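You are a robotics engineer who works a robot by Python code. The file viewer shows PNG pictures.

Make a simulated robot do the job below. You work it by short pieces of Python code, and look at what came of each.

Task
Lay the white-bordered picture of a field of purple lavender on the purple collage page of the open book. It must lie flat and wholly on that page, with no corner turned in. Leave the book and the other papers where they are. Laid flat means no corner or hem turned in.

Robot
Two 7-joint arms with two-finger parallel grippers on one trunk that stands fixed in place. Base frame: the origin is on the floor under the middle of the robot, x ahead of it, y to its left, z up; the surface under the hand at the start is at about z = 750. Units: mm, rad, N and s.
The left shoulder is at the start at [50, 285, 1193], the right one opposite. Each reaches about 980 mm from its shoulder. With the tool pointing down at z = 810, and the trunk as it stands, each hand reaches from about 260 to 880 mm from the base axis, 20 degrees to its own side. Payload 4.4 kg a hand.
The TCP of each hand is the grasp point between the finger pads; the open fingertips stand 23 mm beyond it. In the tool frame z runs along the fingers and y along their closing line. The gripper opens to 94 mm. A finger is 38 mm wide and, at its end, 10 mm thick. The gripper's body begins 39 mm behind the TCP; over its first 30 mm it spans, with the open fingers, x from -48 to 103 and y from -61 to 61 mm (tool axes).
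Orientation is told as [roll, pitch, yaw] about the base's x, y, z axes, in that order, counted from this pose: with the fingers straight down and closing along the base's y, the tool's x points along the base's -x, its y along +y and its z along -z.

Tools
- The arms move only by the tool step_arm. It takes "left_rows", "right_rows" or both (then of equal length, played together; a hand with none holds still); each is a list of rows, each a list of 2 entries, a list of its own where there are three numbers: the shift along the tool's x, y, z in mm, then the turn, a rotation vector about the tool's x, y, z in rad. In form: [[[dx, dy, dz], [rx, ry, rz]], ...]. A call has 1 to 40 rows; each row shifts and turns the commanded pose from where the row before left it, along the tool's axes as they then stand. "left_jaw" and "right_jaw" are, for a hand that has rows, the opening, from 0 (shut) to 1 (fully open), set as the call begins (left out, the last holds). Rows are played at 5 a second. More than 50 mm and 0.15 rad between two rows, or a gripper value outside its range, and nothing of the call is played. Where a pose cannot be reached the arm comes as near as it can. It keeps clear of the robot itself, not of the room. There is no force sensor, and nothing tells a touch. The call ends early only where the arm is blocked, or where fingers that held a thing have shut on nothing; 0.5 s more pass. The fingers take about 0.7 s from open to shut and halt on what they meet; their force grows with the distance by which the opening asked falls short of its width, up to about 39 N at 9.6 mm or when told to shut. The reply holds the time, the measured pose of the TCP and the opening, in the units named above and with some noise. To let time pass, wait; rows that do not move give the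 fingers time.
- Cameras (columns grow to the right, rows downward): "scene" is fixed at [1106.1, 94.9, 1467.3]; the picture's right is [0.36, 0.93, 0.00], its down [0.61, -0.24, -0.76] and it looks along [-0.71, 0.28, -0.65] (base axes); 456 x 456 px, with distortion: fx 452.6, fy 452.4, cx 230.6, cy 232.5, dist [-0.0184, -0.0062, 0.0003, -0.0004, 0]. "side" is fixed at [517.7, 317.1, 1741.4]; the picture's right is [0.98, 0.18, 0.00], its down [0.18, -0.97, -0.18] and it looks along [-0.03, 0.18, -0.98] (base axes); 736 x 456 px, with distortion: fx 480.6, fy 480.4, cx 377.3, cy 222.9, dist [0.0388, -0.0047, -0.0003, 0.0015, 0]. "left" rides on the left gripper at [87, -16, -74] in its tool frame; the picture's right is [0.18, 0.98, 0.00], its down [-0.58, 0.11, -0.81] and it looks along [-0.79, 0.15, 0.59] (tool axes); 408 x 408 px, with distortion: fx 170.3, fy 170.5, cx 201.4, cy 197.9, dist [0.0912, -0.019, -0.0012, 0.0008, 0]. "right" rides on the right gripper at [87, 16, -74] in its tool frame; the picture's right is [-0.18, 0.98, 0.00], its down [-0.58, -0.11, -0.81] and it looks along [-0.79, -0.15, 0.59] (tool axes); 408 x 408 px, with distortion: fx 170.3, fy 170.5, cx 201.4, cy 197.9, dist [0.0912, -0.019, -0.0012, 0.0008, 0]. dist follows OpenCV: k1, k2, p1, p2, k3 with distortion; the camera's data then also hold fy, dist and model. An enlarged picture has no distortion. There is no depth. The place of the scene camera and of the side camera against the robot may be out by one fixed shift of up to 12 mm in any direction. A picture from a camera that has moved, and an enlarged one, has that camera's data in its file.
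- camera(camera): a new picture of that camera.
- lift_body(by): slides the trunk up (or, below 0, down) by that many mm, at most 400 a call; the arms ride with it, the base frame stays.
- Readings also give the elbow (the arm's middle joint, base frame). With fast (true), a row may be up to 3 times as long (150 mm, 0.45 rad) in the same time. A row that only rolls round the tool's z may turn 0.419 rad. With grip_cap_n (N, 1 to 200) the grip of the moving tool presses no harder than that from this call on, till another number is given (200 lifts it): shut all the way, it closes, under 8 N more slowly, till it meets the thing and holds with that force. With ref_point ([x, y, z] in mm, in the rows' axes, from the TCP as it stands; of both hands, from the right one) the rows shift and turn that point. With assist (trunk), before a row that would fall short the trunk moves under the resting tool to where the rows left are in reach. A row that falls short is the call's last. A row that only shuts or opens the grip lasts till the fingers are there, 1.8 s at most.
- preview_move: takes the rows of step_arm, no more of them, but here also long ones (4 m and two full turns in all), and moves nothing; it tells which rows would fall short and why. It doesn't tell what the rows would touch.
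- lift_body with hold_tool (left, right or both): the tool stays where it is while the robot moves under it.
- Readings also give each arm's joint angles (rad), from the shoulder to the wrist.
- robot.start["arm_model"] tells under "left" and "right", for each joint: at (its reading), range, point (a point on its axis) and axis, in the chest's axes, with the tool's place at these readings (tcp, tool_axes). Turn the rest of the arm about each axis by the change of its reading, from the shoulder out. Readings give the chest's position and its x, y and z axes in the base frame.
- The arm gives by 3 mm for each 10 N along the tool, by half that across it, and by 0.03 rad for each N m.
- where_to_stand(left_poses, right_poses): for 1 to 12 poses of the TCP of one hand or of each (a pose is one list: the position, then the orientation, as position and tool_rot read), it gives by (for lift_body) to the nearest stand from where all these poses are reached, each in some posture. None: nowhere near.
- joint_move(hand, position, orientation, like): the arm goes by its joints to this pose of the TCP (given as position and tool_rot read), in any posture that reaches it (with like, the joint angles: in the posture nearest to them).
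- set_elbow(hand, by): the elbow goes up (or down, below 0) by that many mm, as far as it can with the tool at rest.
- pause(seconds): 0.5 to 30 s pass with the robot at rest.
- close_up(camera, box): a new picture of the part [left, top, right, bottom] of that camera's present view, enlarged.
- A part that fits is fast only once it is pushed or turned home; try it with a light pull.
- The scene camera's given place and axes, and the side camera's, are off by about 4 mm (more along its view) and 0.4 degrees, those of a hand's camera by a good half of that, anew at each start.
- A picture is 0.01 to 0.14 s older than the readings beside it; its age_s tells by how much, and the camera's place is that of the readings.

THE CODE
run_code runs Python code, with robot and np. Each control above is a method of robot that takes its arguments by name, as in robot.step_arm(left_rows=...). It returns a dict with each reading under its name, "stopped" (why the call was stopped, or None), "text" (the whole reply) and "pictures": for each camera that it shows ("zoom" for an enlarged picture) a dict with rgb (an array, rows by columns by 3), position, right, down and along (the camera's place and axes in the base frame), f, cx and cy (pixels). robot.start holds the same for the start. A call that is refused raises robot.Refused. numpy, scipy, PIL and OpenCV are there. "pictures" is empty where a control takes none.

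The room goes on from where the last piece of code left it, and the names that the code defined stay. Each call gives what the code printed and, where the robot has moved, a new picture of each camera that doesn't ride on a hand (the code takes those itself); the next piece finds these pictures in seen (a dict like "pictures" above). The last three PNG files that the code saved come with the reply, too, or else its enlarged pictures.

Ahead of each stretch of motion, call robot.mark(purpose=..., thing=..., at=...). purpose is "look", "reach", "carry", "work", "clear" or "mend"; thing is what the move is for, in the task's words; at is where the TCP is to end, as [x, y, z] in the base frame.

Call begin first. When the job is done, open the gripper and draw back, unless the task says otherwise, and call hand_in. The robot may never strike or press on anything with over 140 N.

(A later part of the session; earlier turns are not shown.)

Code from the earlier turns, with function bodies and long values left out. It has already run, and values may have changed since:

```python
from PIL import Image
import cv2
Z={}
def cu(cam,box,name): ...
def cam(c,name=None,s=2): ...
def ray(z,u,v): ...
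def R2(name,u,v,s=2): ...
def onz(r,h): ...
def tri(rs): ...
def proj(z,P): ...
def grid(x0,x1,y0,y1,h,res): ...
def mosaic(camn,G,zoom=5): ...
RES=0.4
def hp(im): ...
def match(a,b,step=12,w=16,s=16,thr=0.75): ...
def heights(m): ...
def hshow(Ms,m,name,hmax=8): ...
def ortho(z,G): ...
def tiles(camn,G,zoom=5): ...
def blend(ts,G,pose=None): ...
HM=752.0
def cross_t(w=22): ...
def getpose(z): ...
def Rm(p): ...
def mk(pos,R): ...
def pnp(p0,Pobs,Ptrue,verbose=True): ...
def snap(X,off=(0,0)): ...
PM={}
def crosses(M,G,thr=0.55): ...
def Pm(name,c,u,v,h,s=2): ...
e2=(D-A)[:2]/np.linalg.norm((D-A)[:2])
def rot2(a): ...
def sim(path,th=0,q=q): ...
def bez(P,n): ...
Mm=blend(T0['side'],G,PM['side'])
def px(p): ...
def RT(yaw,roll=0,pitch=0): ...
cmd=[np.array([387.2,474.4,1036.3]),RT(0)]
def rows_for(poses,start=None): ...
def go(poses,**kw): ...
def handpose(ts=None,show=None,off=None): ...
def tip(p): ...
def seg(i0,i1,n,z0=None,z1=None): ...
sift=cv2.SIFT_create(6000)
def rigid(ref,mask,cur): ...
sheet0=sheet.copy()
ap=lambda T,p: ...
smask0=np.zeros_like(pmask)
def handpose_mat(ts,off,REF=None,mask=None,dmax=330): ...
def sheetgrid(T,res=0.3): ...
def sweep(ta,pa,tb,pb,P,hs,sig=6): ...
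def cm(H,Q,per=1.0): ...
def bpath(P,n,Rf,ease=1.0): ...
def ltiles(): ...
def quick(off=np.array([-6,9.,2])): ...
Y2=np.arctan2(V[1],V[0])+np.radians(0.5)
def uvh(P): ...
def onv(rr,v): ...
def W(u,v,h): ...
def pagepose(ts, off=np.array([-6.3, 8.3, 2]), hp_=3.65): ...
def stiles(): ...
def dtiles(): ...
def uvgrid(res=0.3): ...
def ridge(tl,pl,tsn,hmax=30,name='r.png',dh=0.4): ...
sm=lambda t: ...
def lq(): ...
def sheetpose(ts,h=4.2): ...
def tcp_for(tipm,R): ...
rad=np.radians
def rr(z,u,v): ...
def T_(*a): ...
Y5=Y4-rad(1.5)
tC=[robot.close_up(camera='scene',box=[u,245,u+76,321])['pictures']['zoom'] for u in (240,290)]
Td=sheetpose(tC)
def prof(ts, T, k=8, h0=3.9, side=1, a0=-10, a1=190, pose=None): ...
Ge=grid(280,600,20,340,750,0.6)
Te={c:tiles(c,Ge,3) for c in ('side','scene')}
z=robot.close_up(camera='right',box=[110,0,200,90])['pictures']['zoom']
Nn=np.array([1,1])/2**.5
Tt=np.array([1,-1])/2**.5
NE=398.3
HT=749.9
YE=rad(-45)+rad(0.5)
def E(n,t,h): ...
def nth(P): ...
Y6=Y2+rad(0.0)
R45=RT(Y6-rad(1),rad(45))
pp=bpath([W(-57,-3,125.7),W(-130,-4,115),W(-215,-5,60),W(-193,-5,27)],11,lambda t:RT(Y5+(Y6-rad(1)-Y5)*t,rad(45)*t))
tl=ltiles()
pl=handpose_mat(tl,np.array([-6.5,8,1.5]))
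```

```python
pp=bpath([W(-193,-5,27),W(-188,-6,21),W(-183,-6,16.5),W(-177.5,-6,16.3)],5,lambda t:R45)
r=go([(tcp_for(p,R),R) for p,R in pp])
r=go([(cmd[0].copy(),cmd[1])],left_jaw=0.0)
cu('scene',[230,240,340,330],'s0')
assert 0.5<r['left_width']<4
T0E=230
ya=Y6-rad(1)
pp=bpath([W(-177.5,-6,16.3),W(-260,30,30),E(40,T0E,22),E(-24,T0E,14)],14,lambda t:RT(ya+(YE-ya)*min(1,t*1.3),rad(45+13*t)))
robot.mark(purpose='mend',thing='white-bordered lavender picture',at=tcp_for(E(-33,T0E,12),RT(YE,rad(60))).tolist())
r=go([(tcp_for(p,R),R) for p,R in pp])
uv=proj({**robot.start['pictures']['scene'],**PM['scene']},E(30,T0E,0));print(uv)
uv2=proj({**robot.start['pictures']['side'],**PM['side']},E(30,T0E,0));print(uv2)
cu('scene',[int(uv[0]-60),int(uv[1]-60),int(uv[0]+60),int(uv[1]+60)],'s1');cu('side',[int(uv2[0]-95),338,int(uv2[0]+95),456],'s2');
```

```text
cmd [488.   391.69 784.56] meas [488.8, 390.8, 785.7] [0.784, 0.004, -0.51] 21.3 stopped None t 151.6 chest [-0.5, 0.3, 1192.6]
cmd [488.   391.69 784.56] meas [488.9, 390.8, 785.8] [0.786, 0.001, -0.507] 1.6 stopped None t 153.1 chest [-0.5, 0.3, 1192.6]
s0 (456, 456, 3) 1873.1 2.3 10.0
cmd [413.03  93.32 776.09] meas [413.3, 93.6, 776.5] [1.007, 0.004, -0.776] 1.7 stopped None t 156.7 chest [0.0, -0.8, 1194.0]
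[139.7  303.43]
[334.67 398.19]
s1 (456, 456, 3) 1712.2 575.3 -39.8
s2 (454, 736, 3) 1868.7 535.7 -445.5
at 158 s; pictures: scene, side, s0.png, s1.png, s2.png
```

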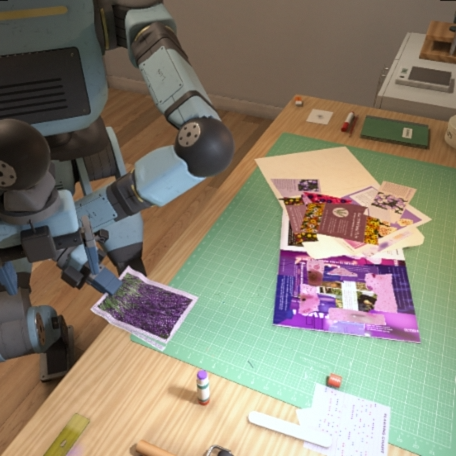

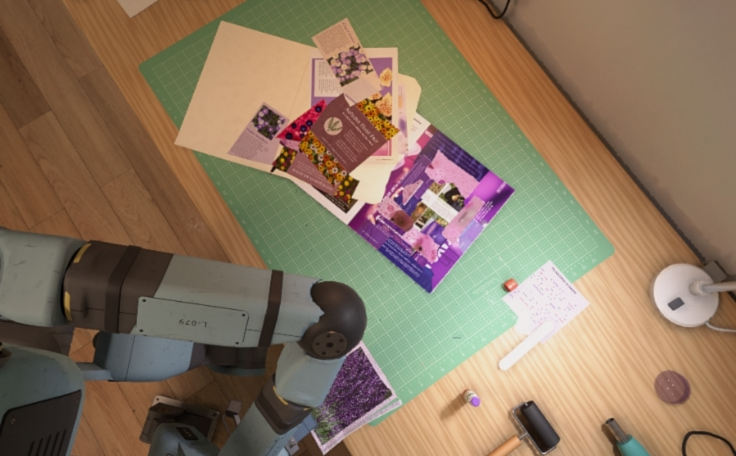

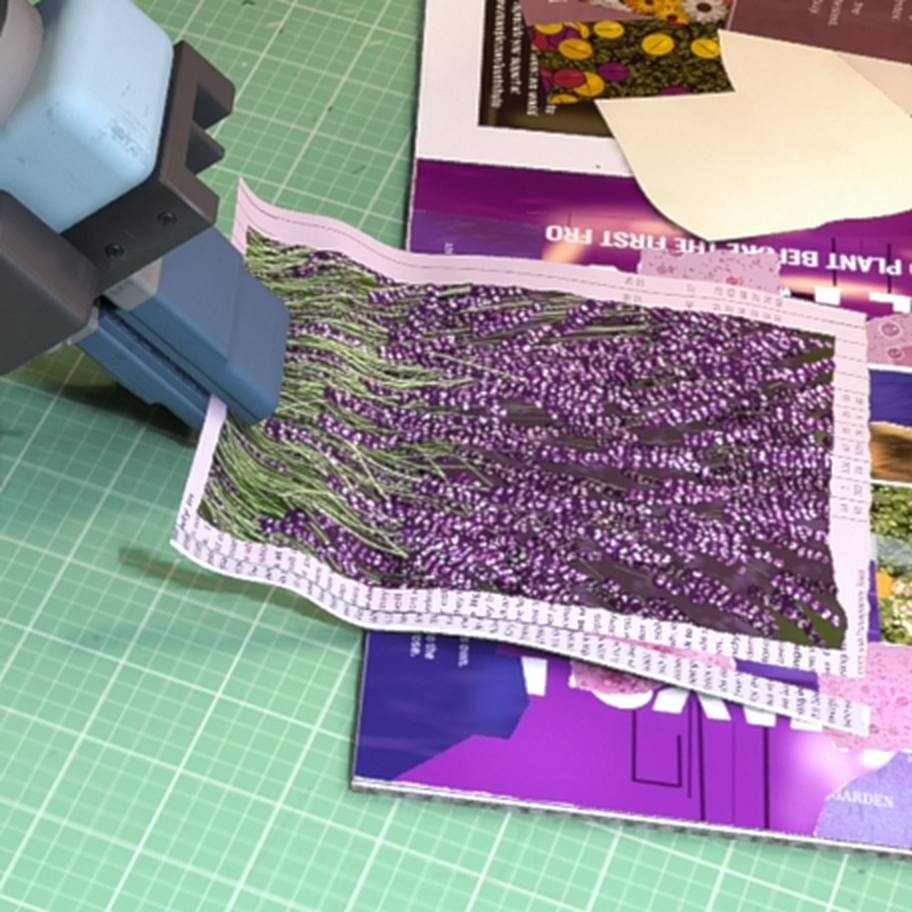

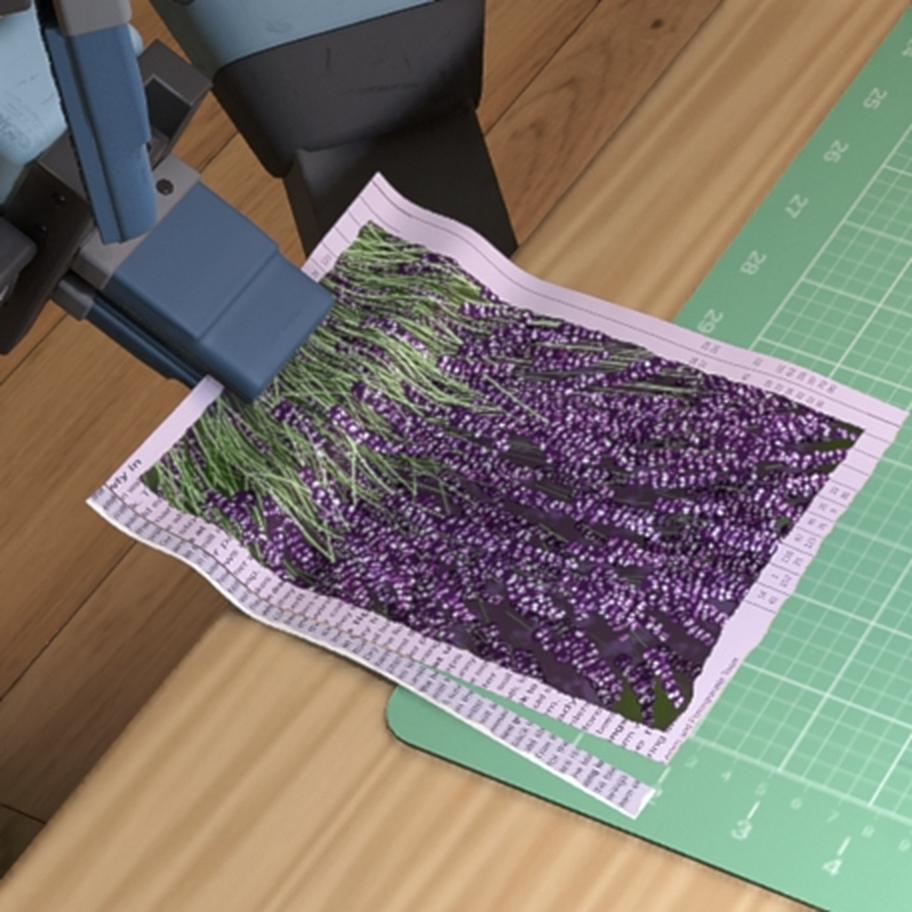

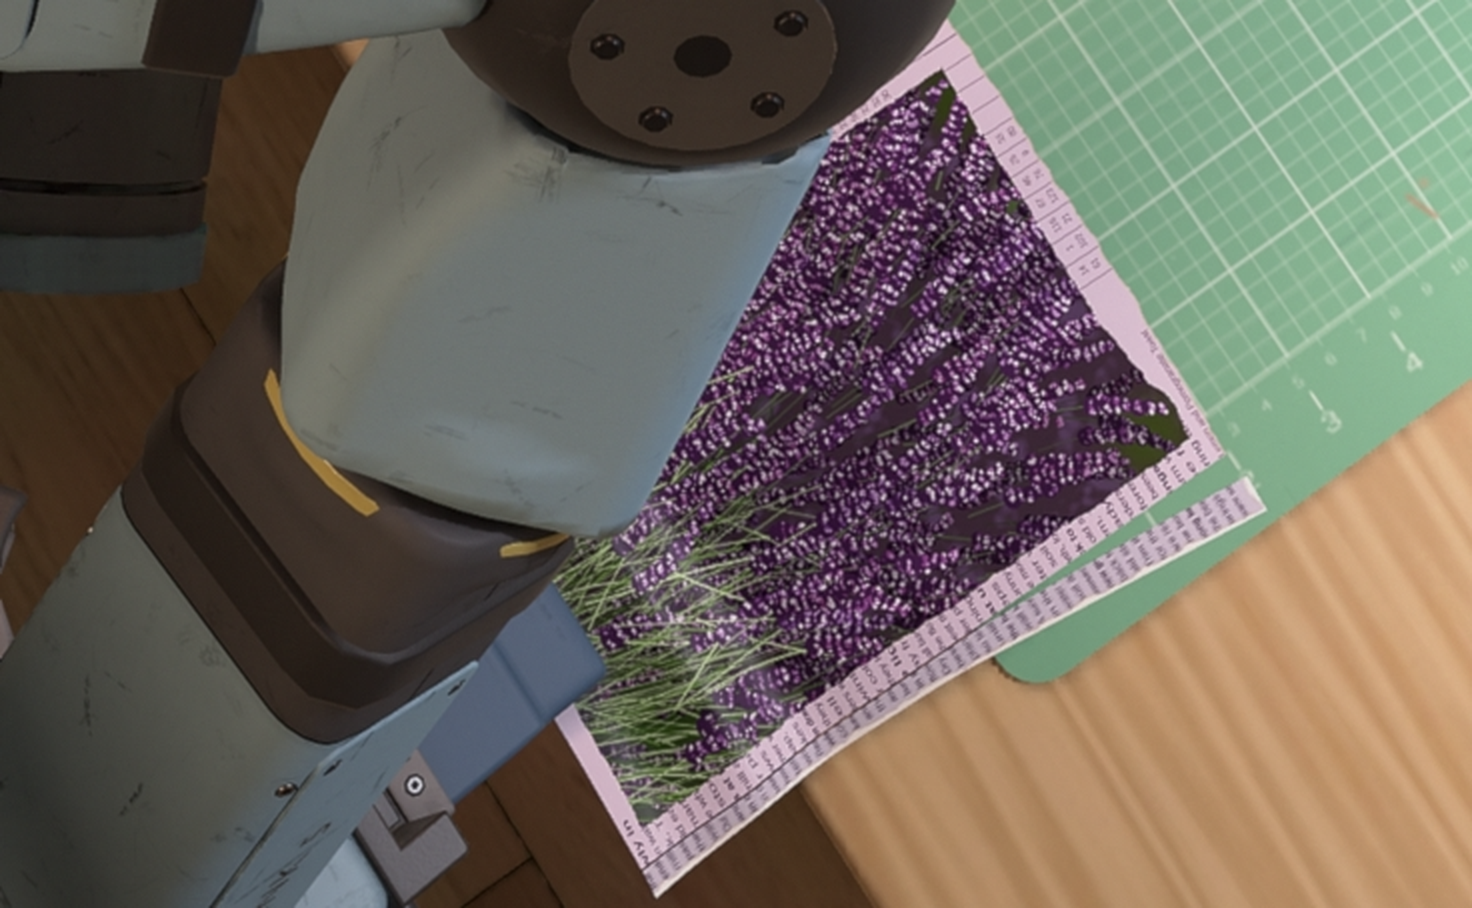

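```python
kR,dR=sift.detectAndCompute(cv2.cvtColor(Mm,cv2.COLOR_RGB2GRAY),smask0)
def spose(ts,pose,box,h):
    GG=grid(*box,h,RES);cur=blend(ts,GG,pose)
    k1,d1=sift.detectAndCompute(cv2.cvtColor(cur,cv2.COLOR_RGB2GRAY),None)
    mm=[a for a,b in cv2.BFMatcher().knnMatch(dR,d1,k=2) if a.distance<0.75*b.distance]
    a=np.array([kR[x.queryIdx].pt for x in mm]);b=np.array([k1[x.trainIdx].pt for x in mm])
    a=np.c_[400+a[:,0]*RES,760-a[:,1]*RES];b=np.c_[box[0]+b[:,0]*RES,box[3]-b[:,1]*RES]
    k=(a-sheet0[0])@e2<115
    T,inl=cv2.estimateAffinePartial2D(a[k],b[k],ransacReprojThreshold=0.7)
    print('inl',inl.sum(),'scale %.4f'%np.hypot(T[0,0],T[1,0]),'rot %.2f'%np.degrees(np.arctan2(T[1,0],T[0,0])));return T
BE=(340,640,20,300)
def report(T):
    s=ap(T,sheet0);f=lambda p:nth(np.r_[p,HT])[:2].round(1).tolist()
    v1a=s[0]+(s[3]-s[0])*126/179.6;v1b=s[1]+(s[2]-s[1])*123.3/176.7
    print('corners',[f(p) for p in s],'v1',f(v1a),f(v1b))
Te_=spose([Z['s2']],PM['side'],BE,HT+3);report(Te_)
Image.fromarray(np.vstack([prof([Z['s1']],Te_,h0=-1.8),prof([Z['s1']],Te_,h0=-1.8,side=0)])).save('p.png')
cam('left','l1');
sd={**Z['s2'],**PM['side']};sc={**Z['s1'],**PM['scene']}
print('table edge',[nth(onz(rr(sd,*p),HT))[:2] for p in [(802,785),(879,905)]],[nth(onz(rr(sc,*p),HT))[:2] for p in [(228,612),(0,876),(520,252)]])
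print('finger corner',nth(tri([rr(sd,606,672),rr(sc,258,397)])[0]))
```

```text
inl 1350 scale 0.9978 rot -3.07
corners [[135.2, 167.1], [132.7, 296.0], [-43.6, 293.7], [-44.0, 165.0]] v1 [9.4, 165.6] [9.7, 294.4]
table edge [array([  0.74, 301.5 ]), array([  0.98, 335.49])] [array([  2.73, 300.05]), array([ -0.05, 389.69]), array([  2.23, 156.35])]
finger corner [-19.96 249.16  21.56]
at 160 s; pictures: p.png, l1.png
```

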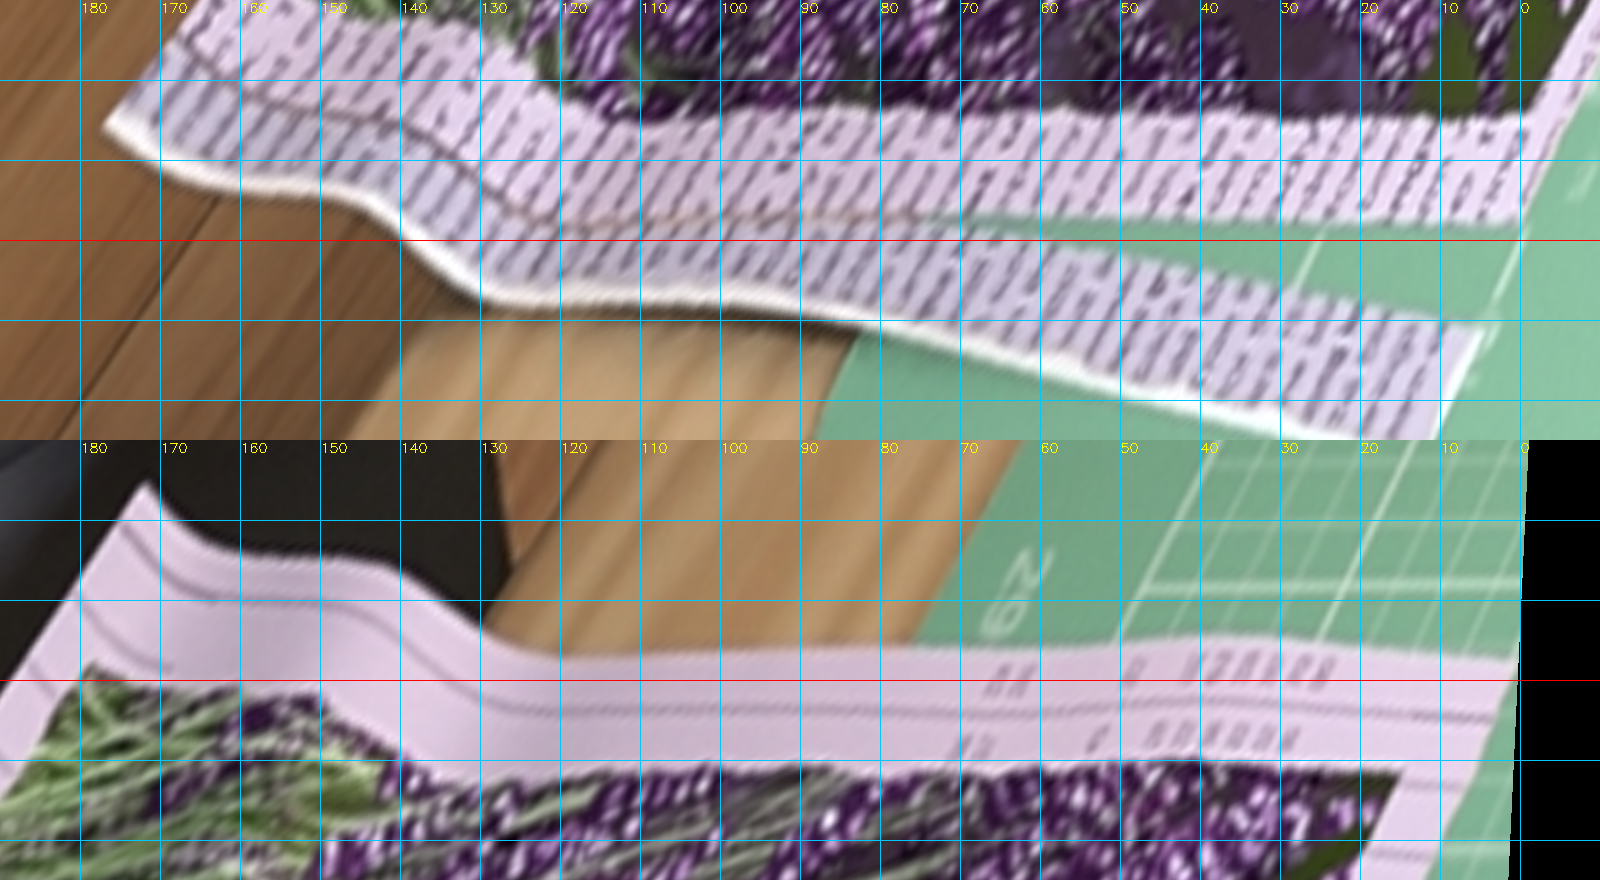

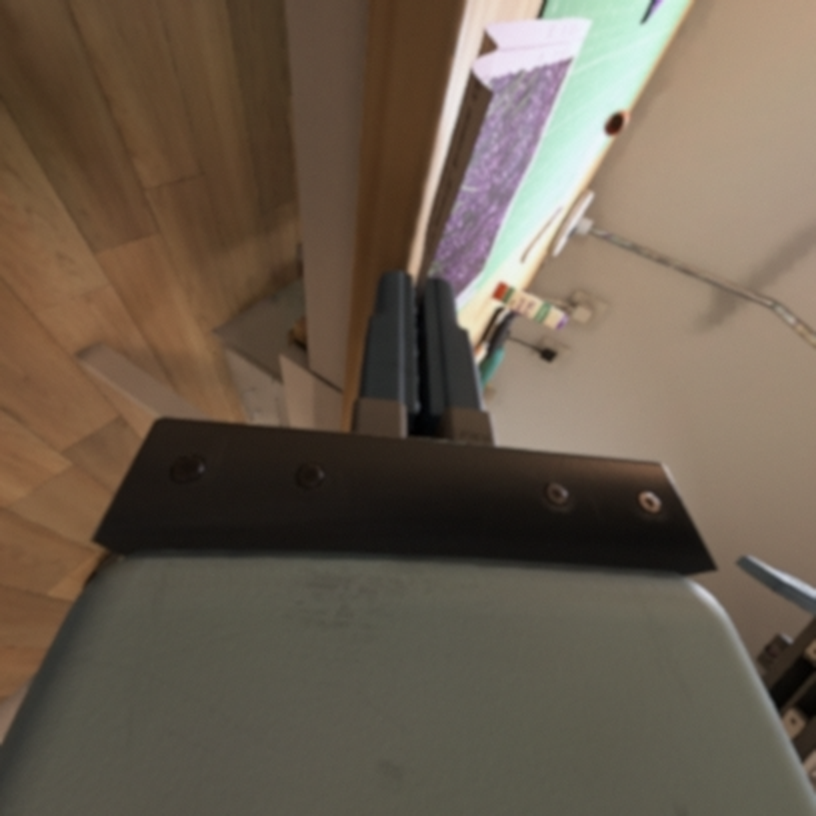

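```python
YE=rad(-45);R62=RT(YE,rad(62))
pp=[(E(-24.3,T0E,13),RT(YE,rad(58.5))),(E(-24.6,T0E,12),RT(YE,rad(59))),(E(-24.6,T0E,11.3),RT(YE,rad(60))),(E(-22,T0E,11),RT(YE,rad(61))),(E(-17,T0E,10.4),R62),(E(-12,T0E,9.8),R62),(E(-10,T0E,9.6),R62)]
robot.mark(purpose='mend',thing='white-bordered lavender picture',at=tcp_for(*pp[-1]).tolist())
r=go([(tcp_for(p,R),R) for p,R in pp],left_jaw=26/94)
def look(n=''):
    global Te_
    cu('scene',[78,250,178,350],'s1');cu('side',[290,338,420,456],'s2');cu('left',[150,0,310,200],'l1')
    Te_=spose([Z['s2']],PM['side'],BE,HT+2.6);report(Te_)
    Image.fromarray(np.vstack([prof([Z['s1']],Te_,h0=-1.8,a0=50),prof([Z['s1']],Te_,h0=-1.8,side=0,a0=50)])).save('p.png')
    import os;os.remove('s2.png')
look()
```

```text
cmd [422.24 102.78 770.3 ] meas [422.1, 101.7, 771.0] [1.079, 0.002, -0.782] 25.4 stopped None t 162.3 chest [0.1, -0.8, 1194.2]
s1 (456, 456, 3) 2055.5 694.8 -79.5
s2 (454, 736, 3) 1875.1 454.9 -448.1
l1 (408, 408, 3) 376.8 144.1 403.2
inl 1169 scale 0.9969 rot -3.69
corners [[135.5, 168.0], [131.6, 296.7], [-44.5, 292.5], [-43.6, 163.9]] v1 [9.9, 165.1] [8.7, 293.7]
at 164 s; pictures: scene, side, s1.png, l1.png, p.png
```

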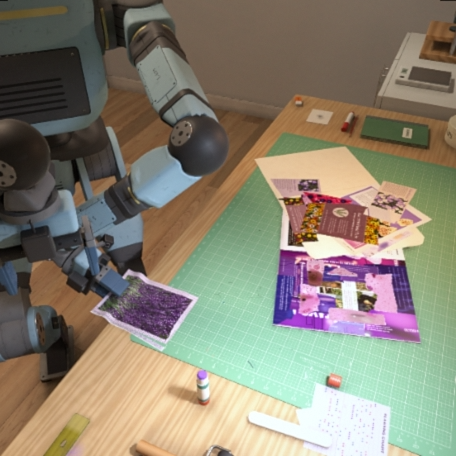

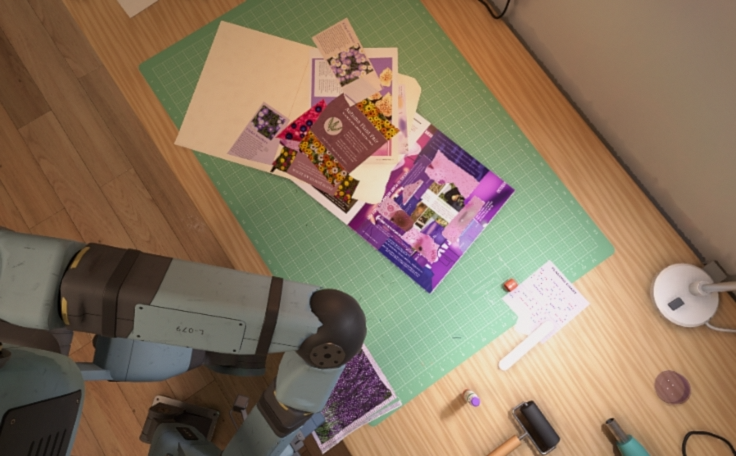

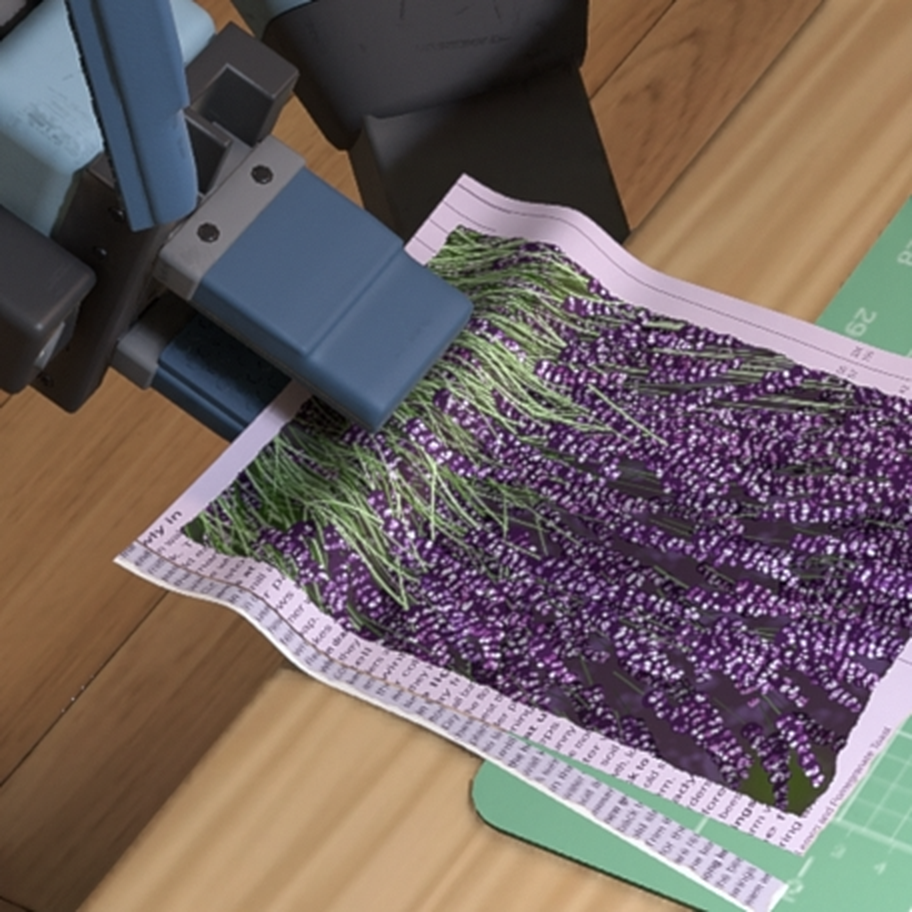

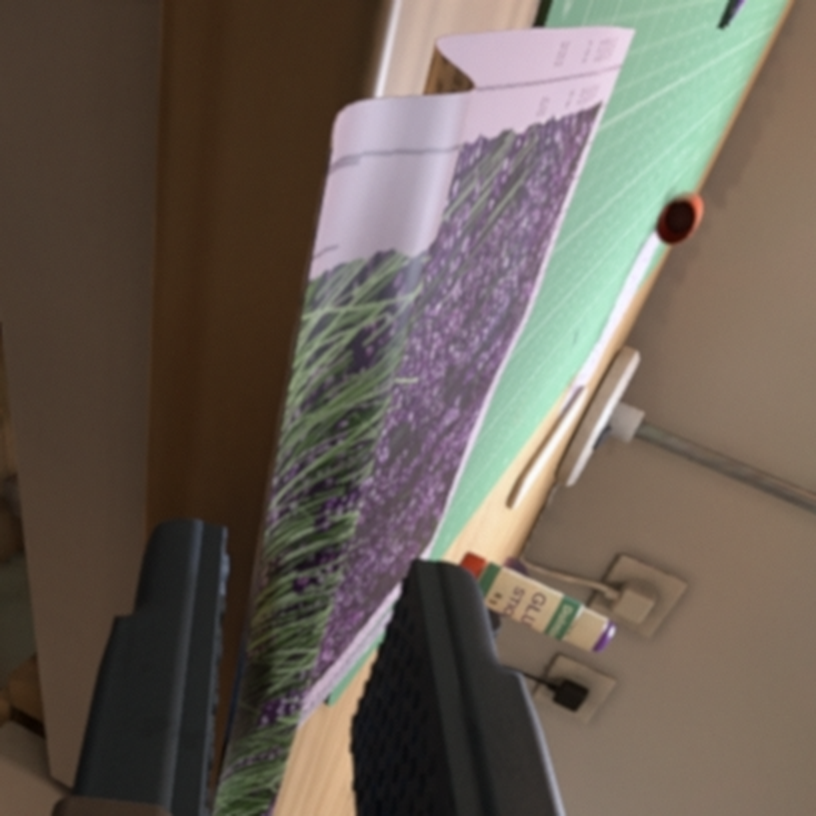

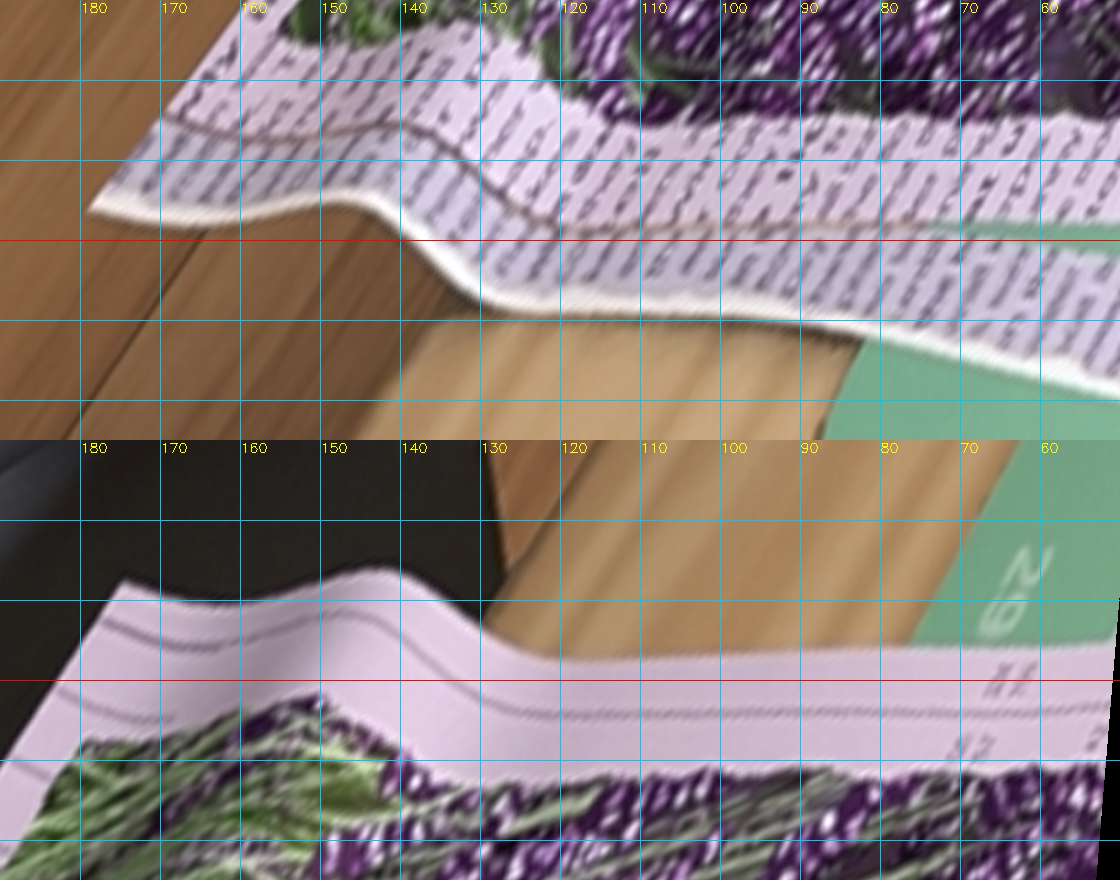

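```python
r=go([(cmd[0].copy(),cmd[1])],left_jaw=0.0)
pp=[(E(-10-0.3*i,T0E,h),R62) for i,h in enumerate([8,5,2.5,1.3])]
robot.mark(purpose='mend',thing='white-bordered lavender picture',at=tcp_for(*pp[-1]).tolist())
r=go([(tcp_for(p,R),R) for p,R in pp])
look()
```

```text
cmd [422.24 102.78 770.3 ] meas [422.0, 101.6, 771.1] [1.083, 0.001, -0.785] 1.1 stopped None t 168.6 chest [0.1, -0.8, 1194.2]
cmd [421.61 102.14 762.  ] meas [422.1, 101.7, 763.0] [1.083, 0.001, -0.785] 1.2 stopped None t 170.0 chest [0.0, -0.8, 1194.2]
s1 (456, 456, 3) 2055.5 694.8 -79.5
s2 (454, 736, 3) 1875.1 454.9 -448.1
l1 (408, 408, 3) 376.8 144.1 403.2
inl 1069 scale 1.0110 rot -4.42
corners [[137.7, 169.8], [132.1, 300.3], [-46.4, 293.8], [-43.9, 163.4]] v1 [10.3, 165.3] [7.5, 295.8]
at 170 s; pictures: scene, side, s1.png, l1.png, p.png
```

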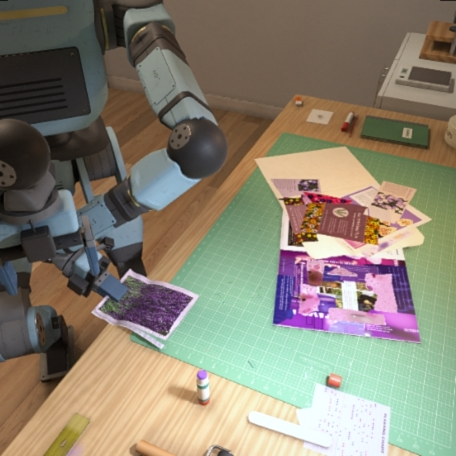

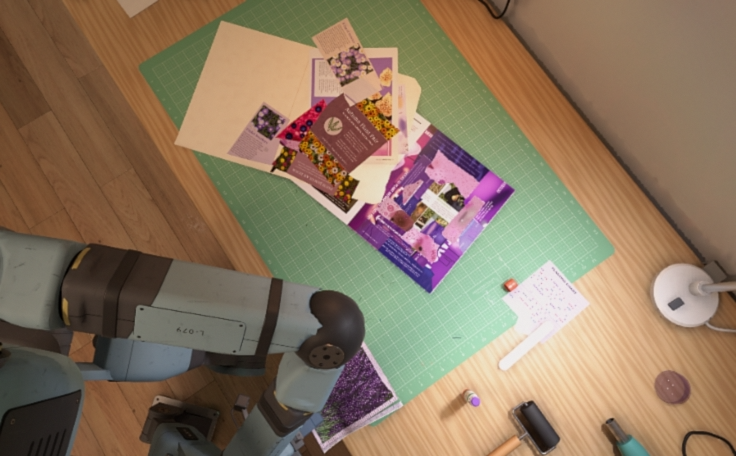

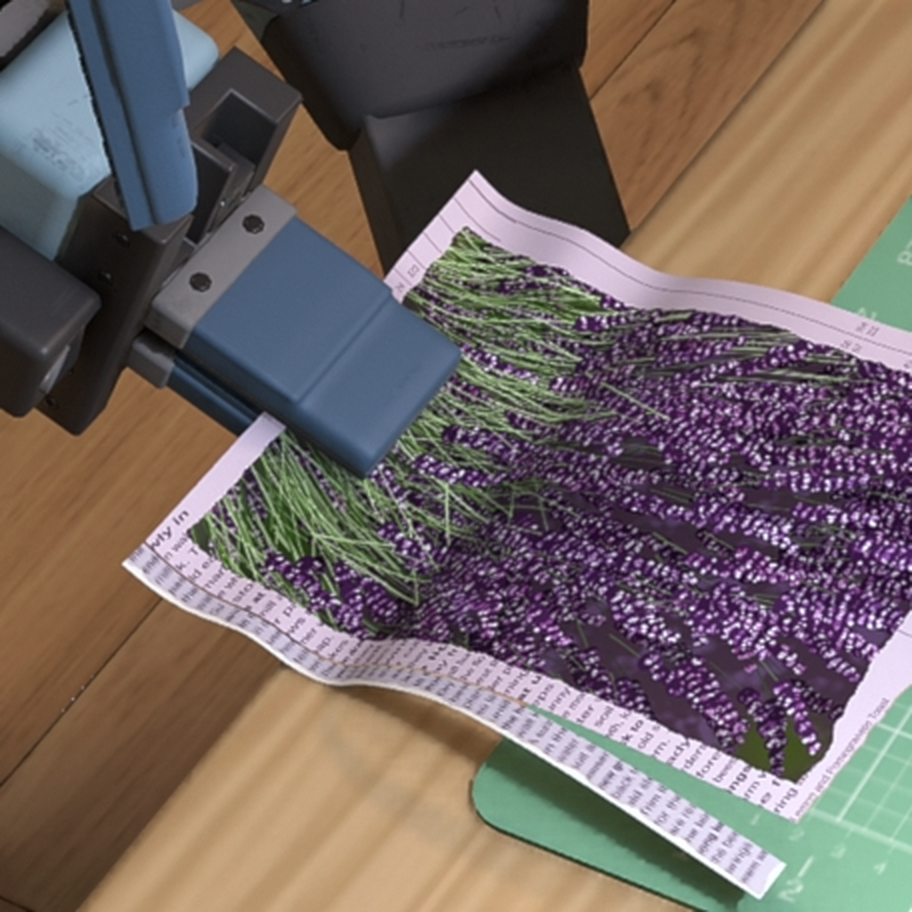

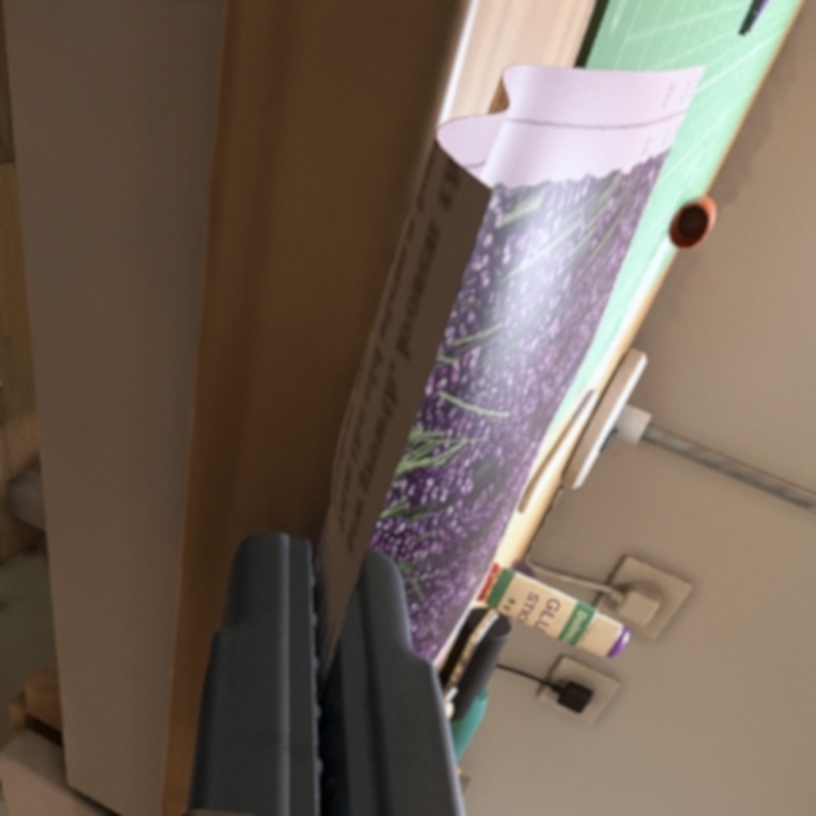

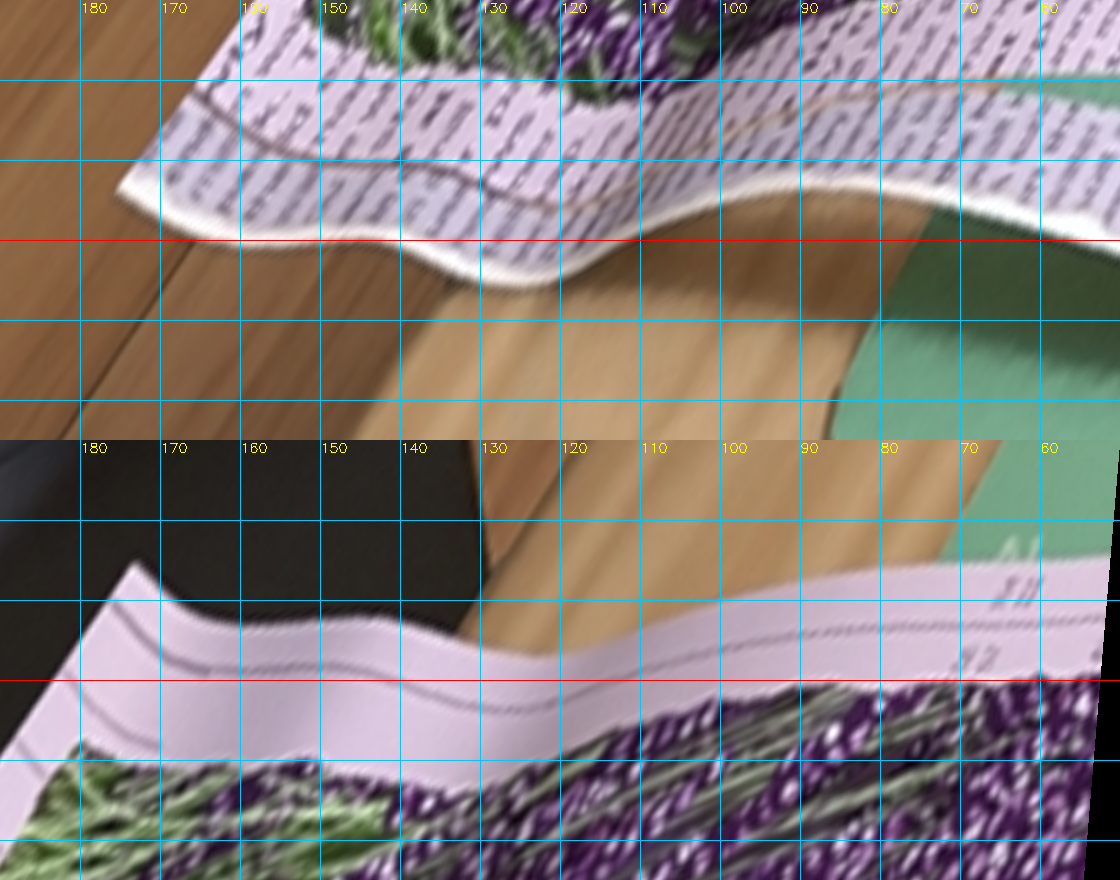

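```python
def ont(r_,t):
    o,d=r_;k=(t-o[:2]@Tt)/(d[:2]@Tt);return o+k*d
cu('scene',[80,265,156,341],'s1');sc={**Z['s1'],**PM['scene']}
im=np.array(Image.open('s1.png'))
Tp=E(-10.9,T0E,1.3);Rr=cmd[1]
for s_ in (0,10,20,30,40):
    for x in (-19,19):
        q_=proj(sc,Tp-s_*Rr[:,2]+x*Rr[:,0])*2+.5;cv2.circle(im,tuple(q_.round().astype(int).tolist()),3,(255,0,0),-1)
Image.fromarray(im).save('s1.png')
cu('side',[270,380,392,456],'s2');
```

```text
s1 (456, 456, 3) 2702.0 901.5 -194.2
s2 (454, 736, 3) 2912.5 647.7 -947.2
at 170 s; pictures: s1.png, s2.png
```

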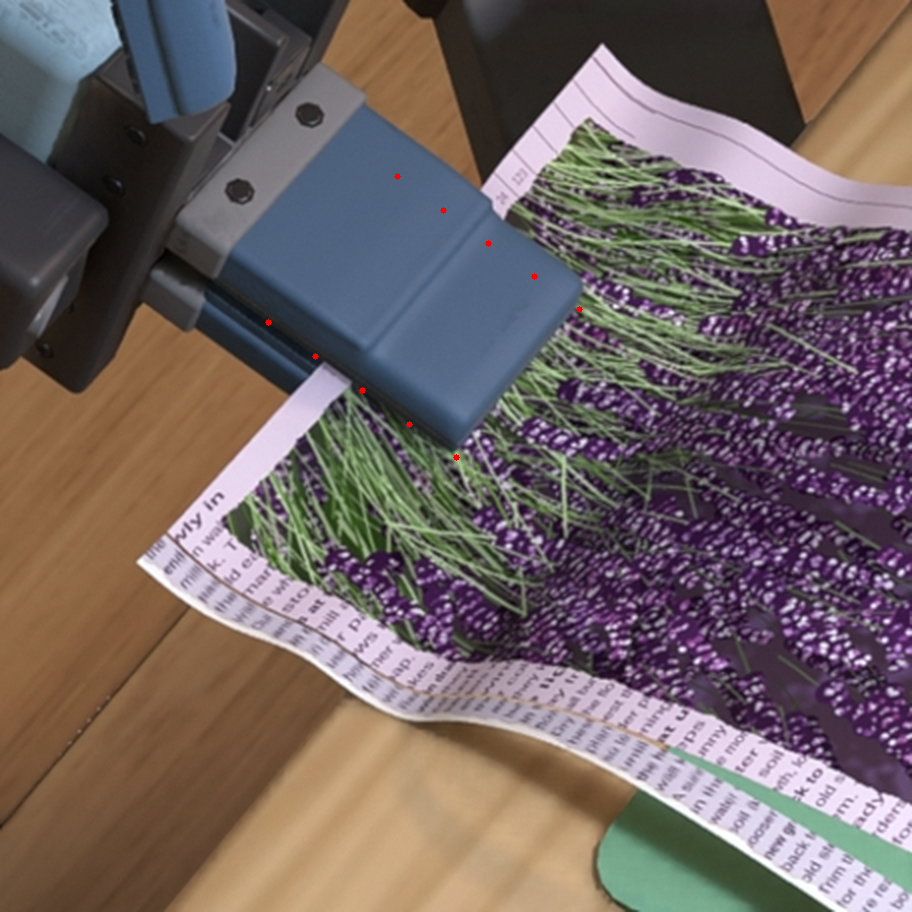

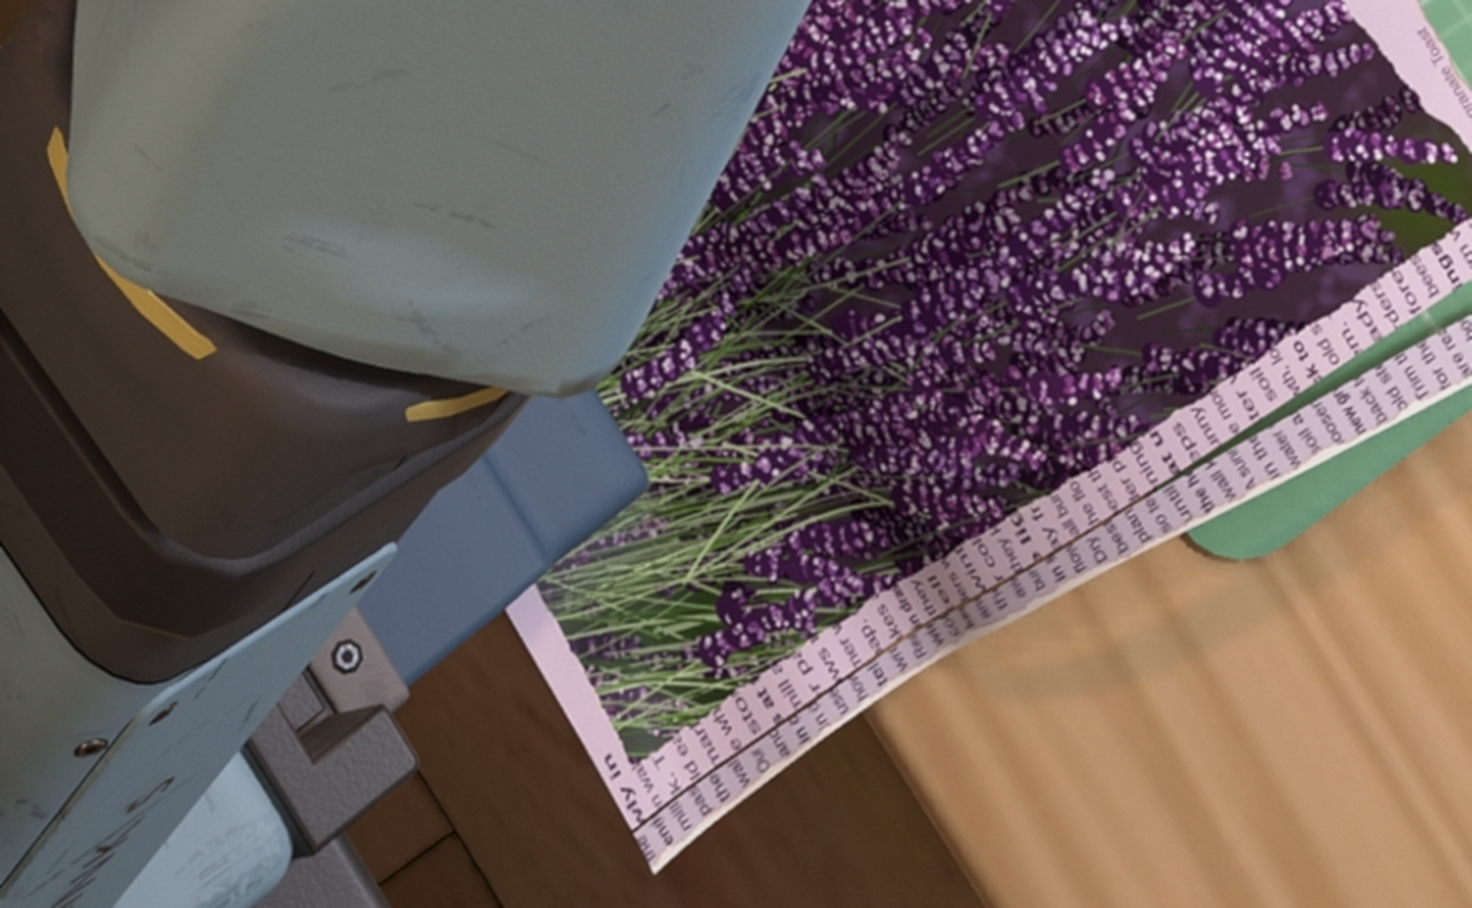

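```python
def RB(b): return RT(YE,rad(90-b))
def gop(pp,**kw): return go([(tcp_for(p,R),R) for p,R in pp],**kw)
r=gop([(E(-11,T0E,1.2),RB(33)),(E(-11.5,T0E,1.0),RB(40)),(E(-12,T0E,1.0),RB(44)),(E(-12,T0E,1.0),RB(44))])
cu('scene',[78,250,178,350],'s0')
r=gop([(E(-12,T0E,4),RB(40)),(E(-12,T0E,9),RB(34)),(E(-12,T0E,13),RB(29)),(E(-12,T0E,14),RB(27))])
robot.mark(purpose='mend',thing='white-bordered lavender picture',at=tcp_for(E(-8,T0E+40,12),RB(27)).tolist())
r=gop([(E(-12,T0E+d,h),RB(27)) for d,h in [(0,14),(0,13.8),(0.5,13.5),(8,13),(22,12.5),(35,12),(40,12)]],left_jaw=28/94)
look();import os;os.remove('l1.png')
```

```text
cmd [423.49 104.02 766.88] meas [423.5, 102.5, 768.0] [0.804, -0.001, -0.784] 1.2 stopped None t 171.3 chest [0.0, 0.2, 1193.7]
s0 (456, 456, 3) 2055.5 694.8 -79.5
cmd [420.7  101.23 774.34] meas [420.3, 101.8, 775.3] [1.096, 0.0, -0.787] 1.2 stopped None t 173.5 chest [0.5, -0.0, 1192.2]
cmd [448.98  72.95 772.34] meas [448.6, 73.1, 772.8] [1.096, 0.003, -0.784] 27.8 stopped None t 175.6 chest [-0.8, 0.3, 1193.0]
s1 (456, 456, 3) 2055.5 694.8 -79.5
s2 (454, 736, 3) 1875.1 454.9 -448.1
l1 (408, 408, 3) 376.8 144.1 403.2
inl 839 scale 0.9966 rot -2.83
corners [[132.7, 165.1], [130.8, 293.8], [-45.3, 292.3], [-46.3, 163.7]] v1 [7.1, 164.1] [7.9, 292.7]
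at 176 s; pictures: scene, side, s0.png, s1.png, p.png
```

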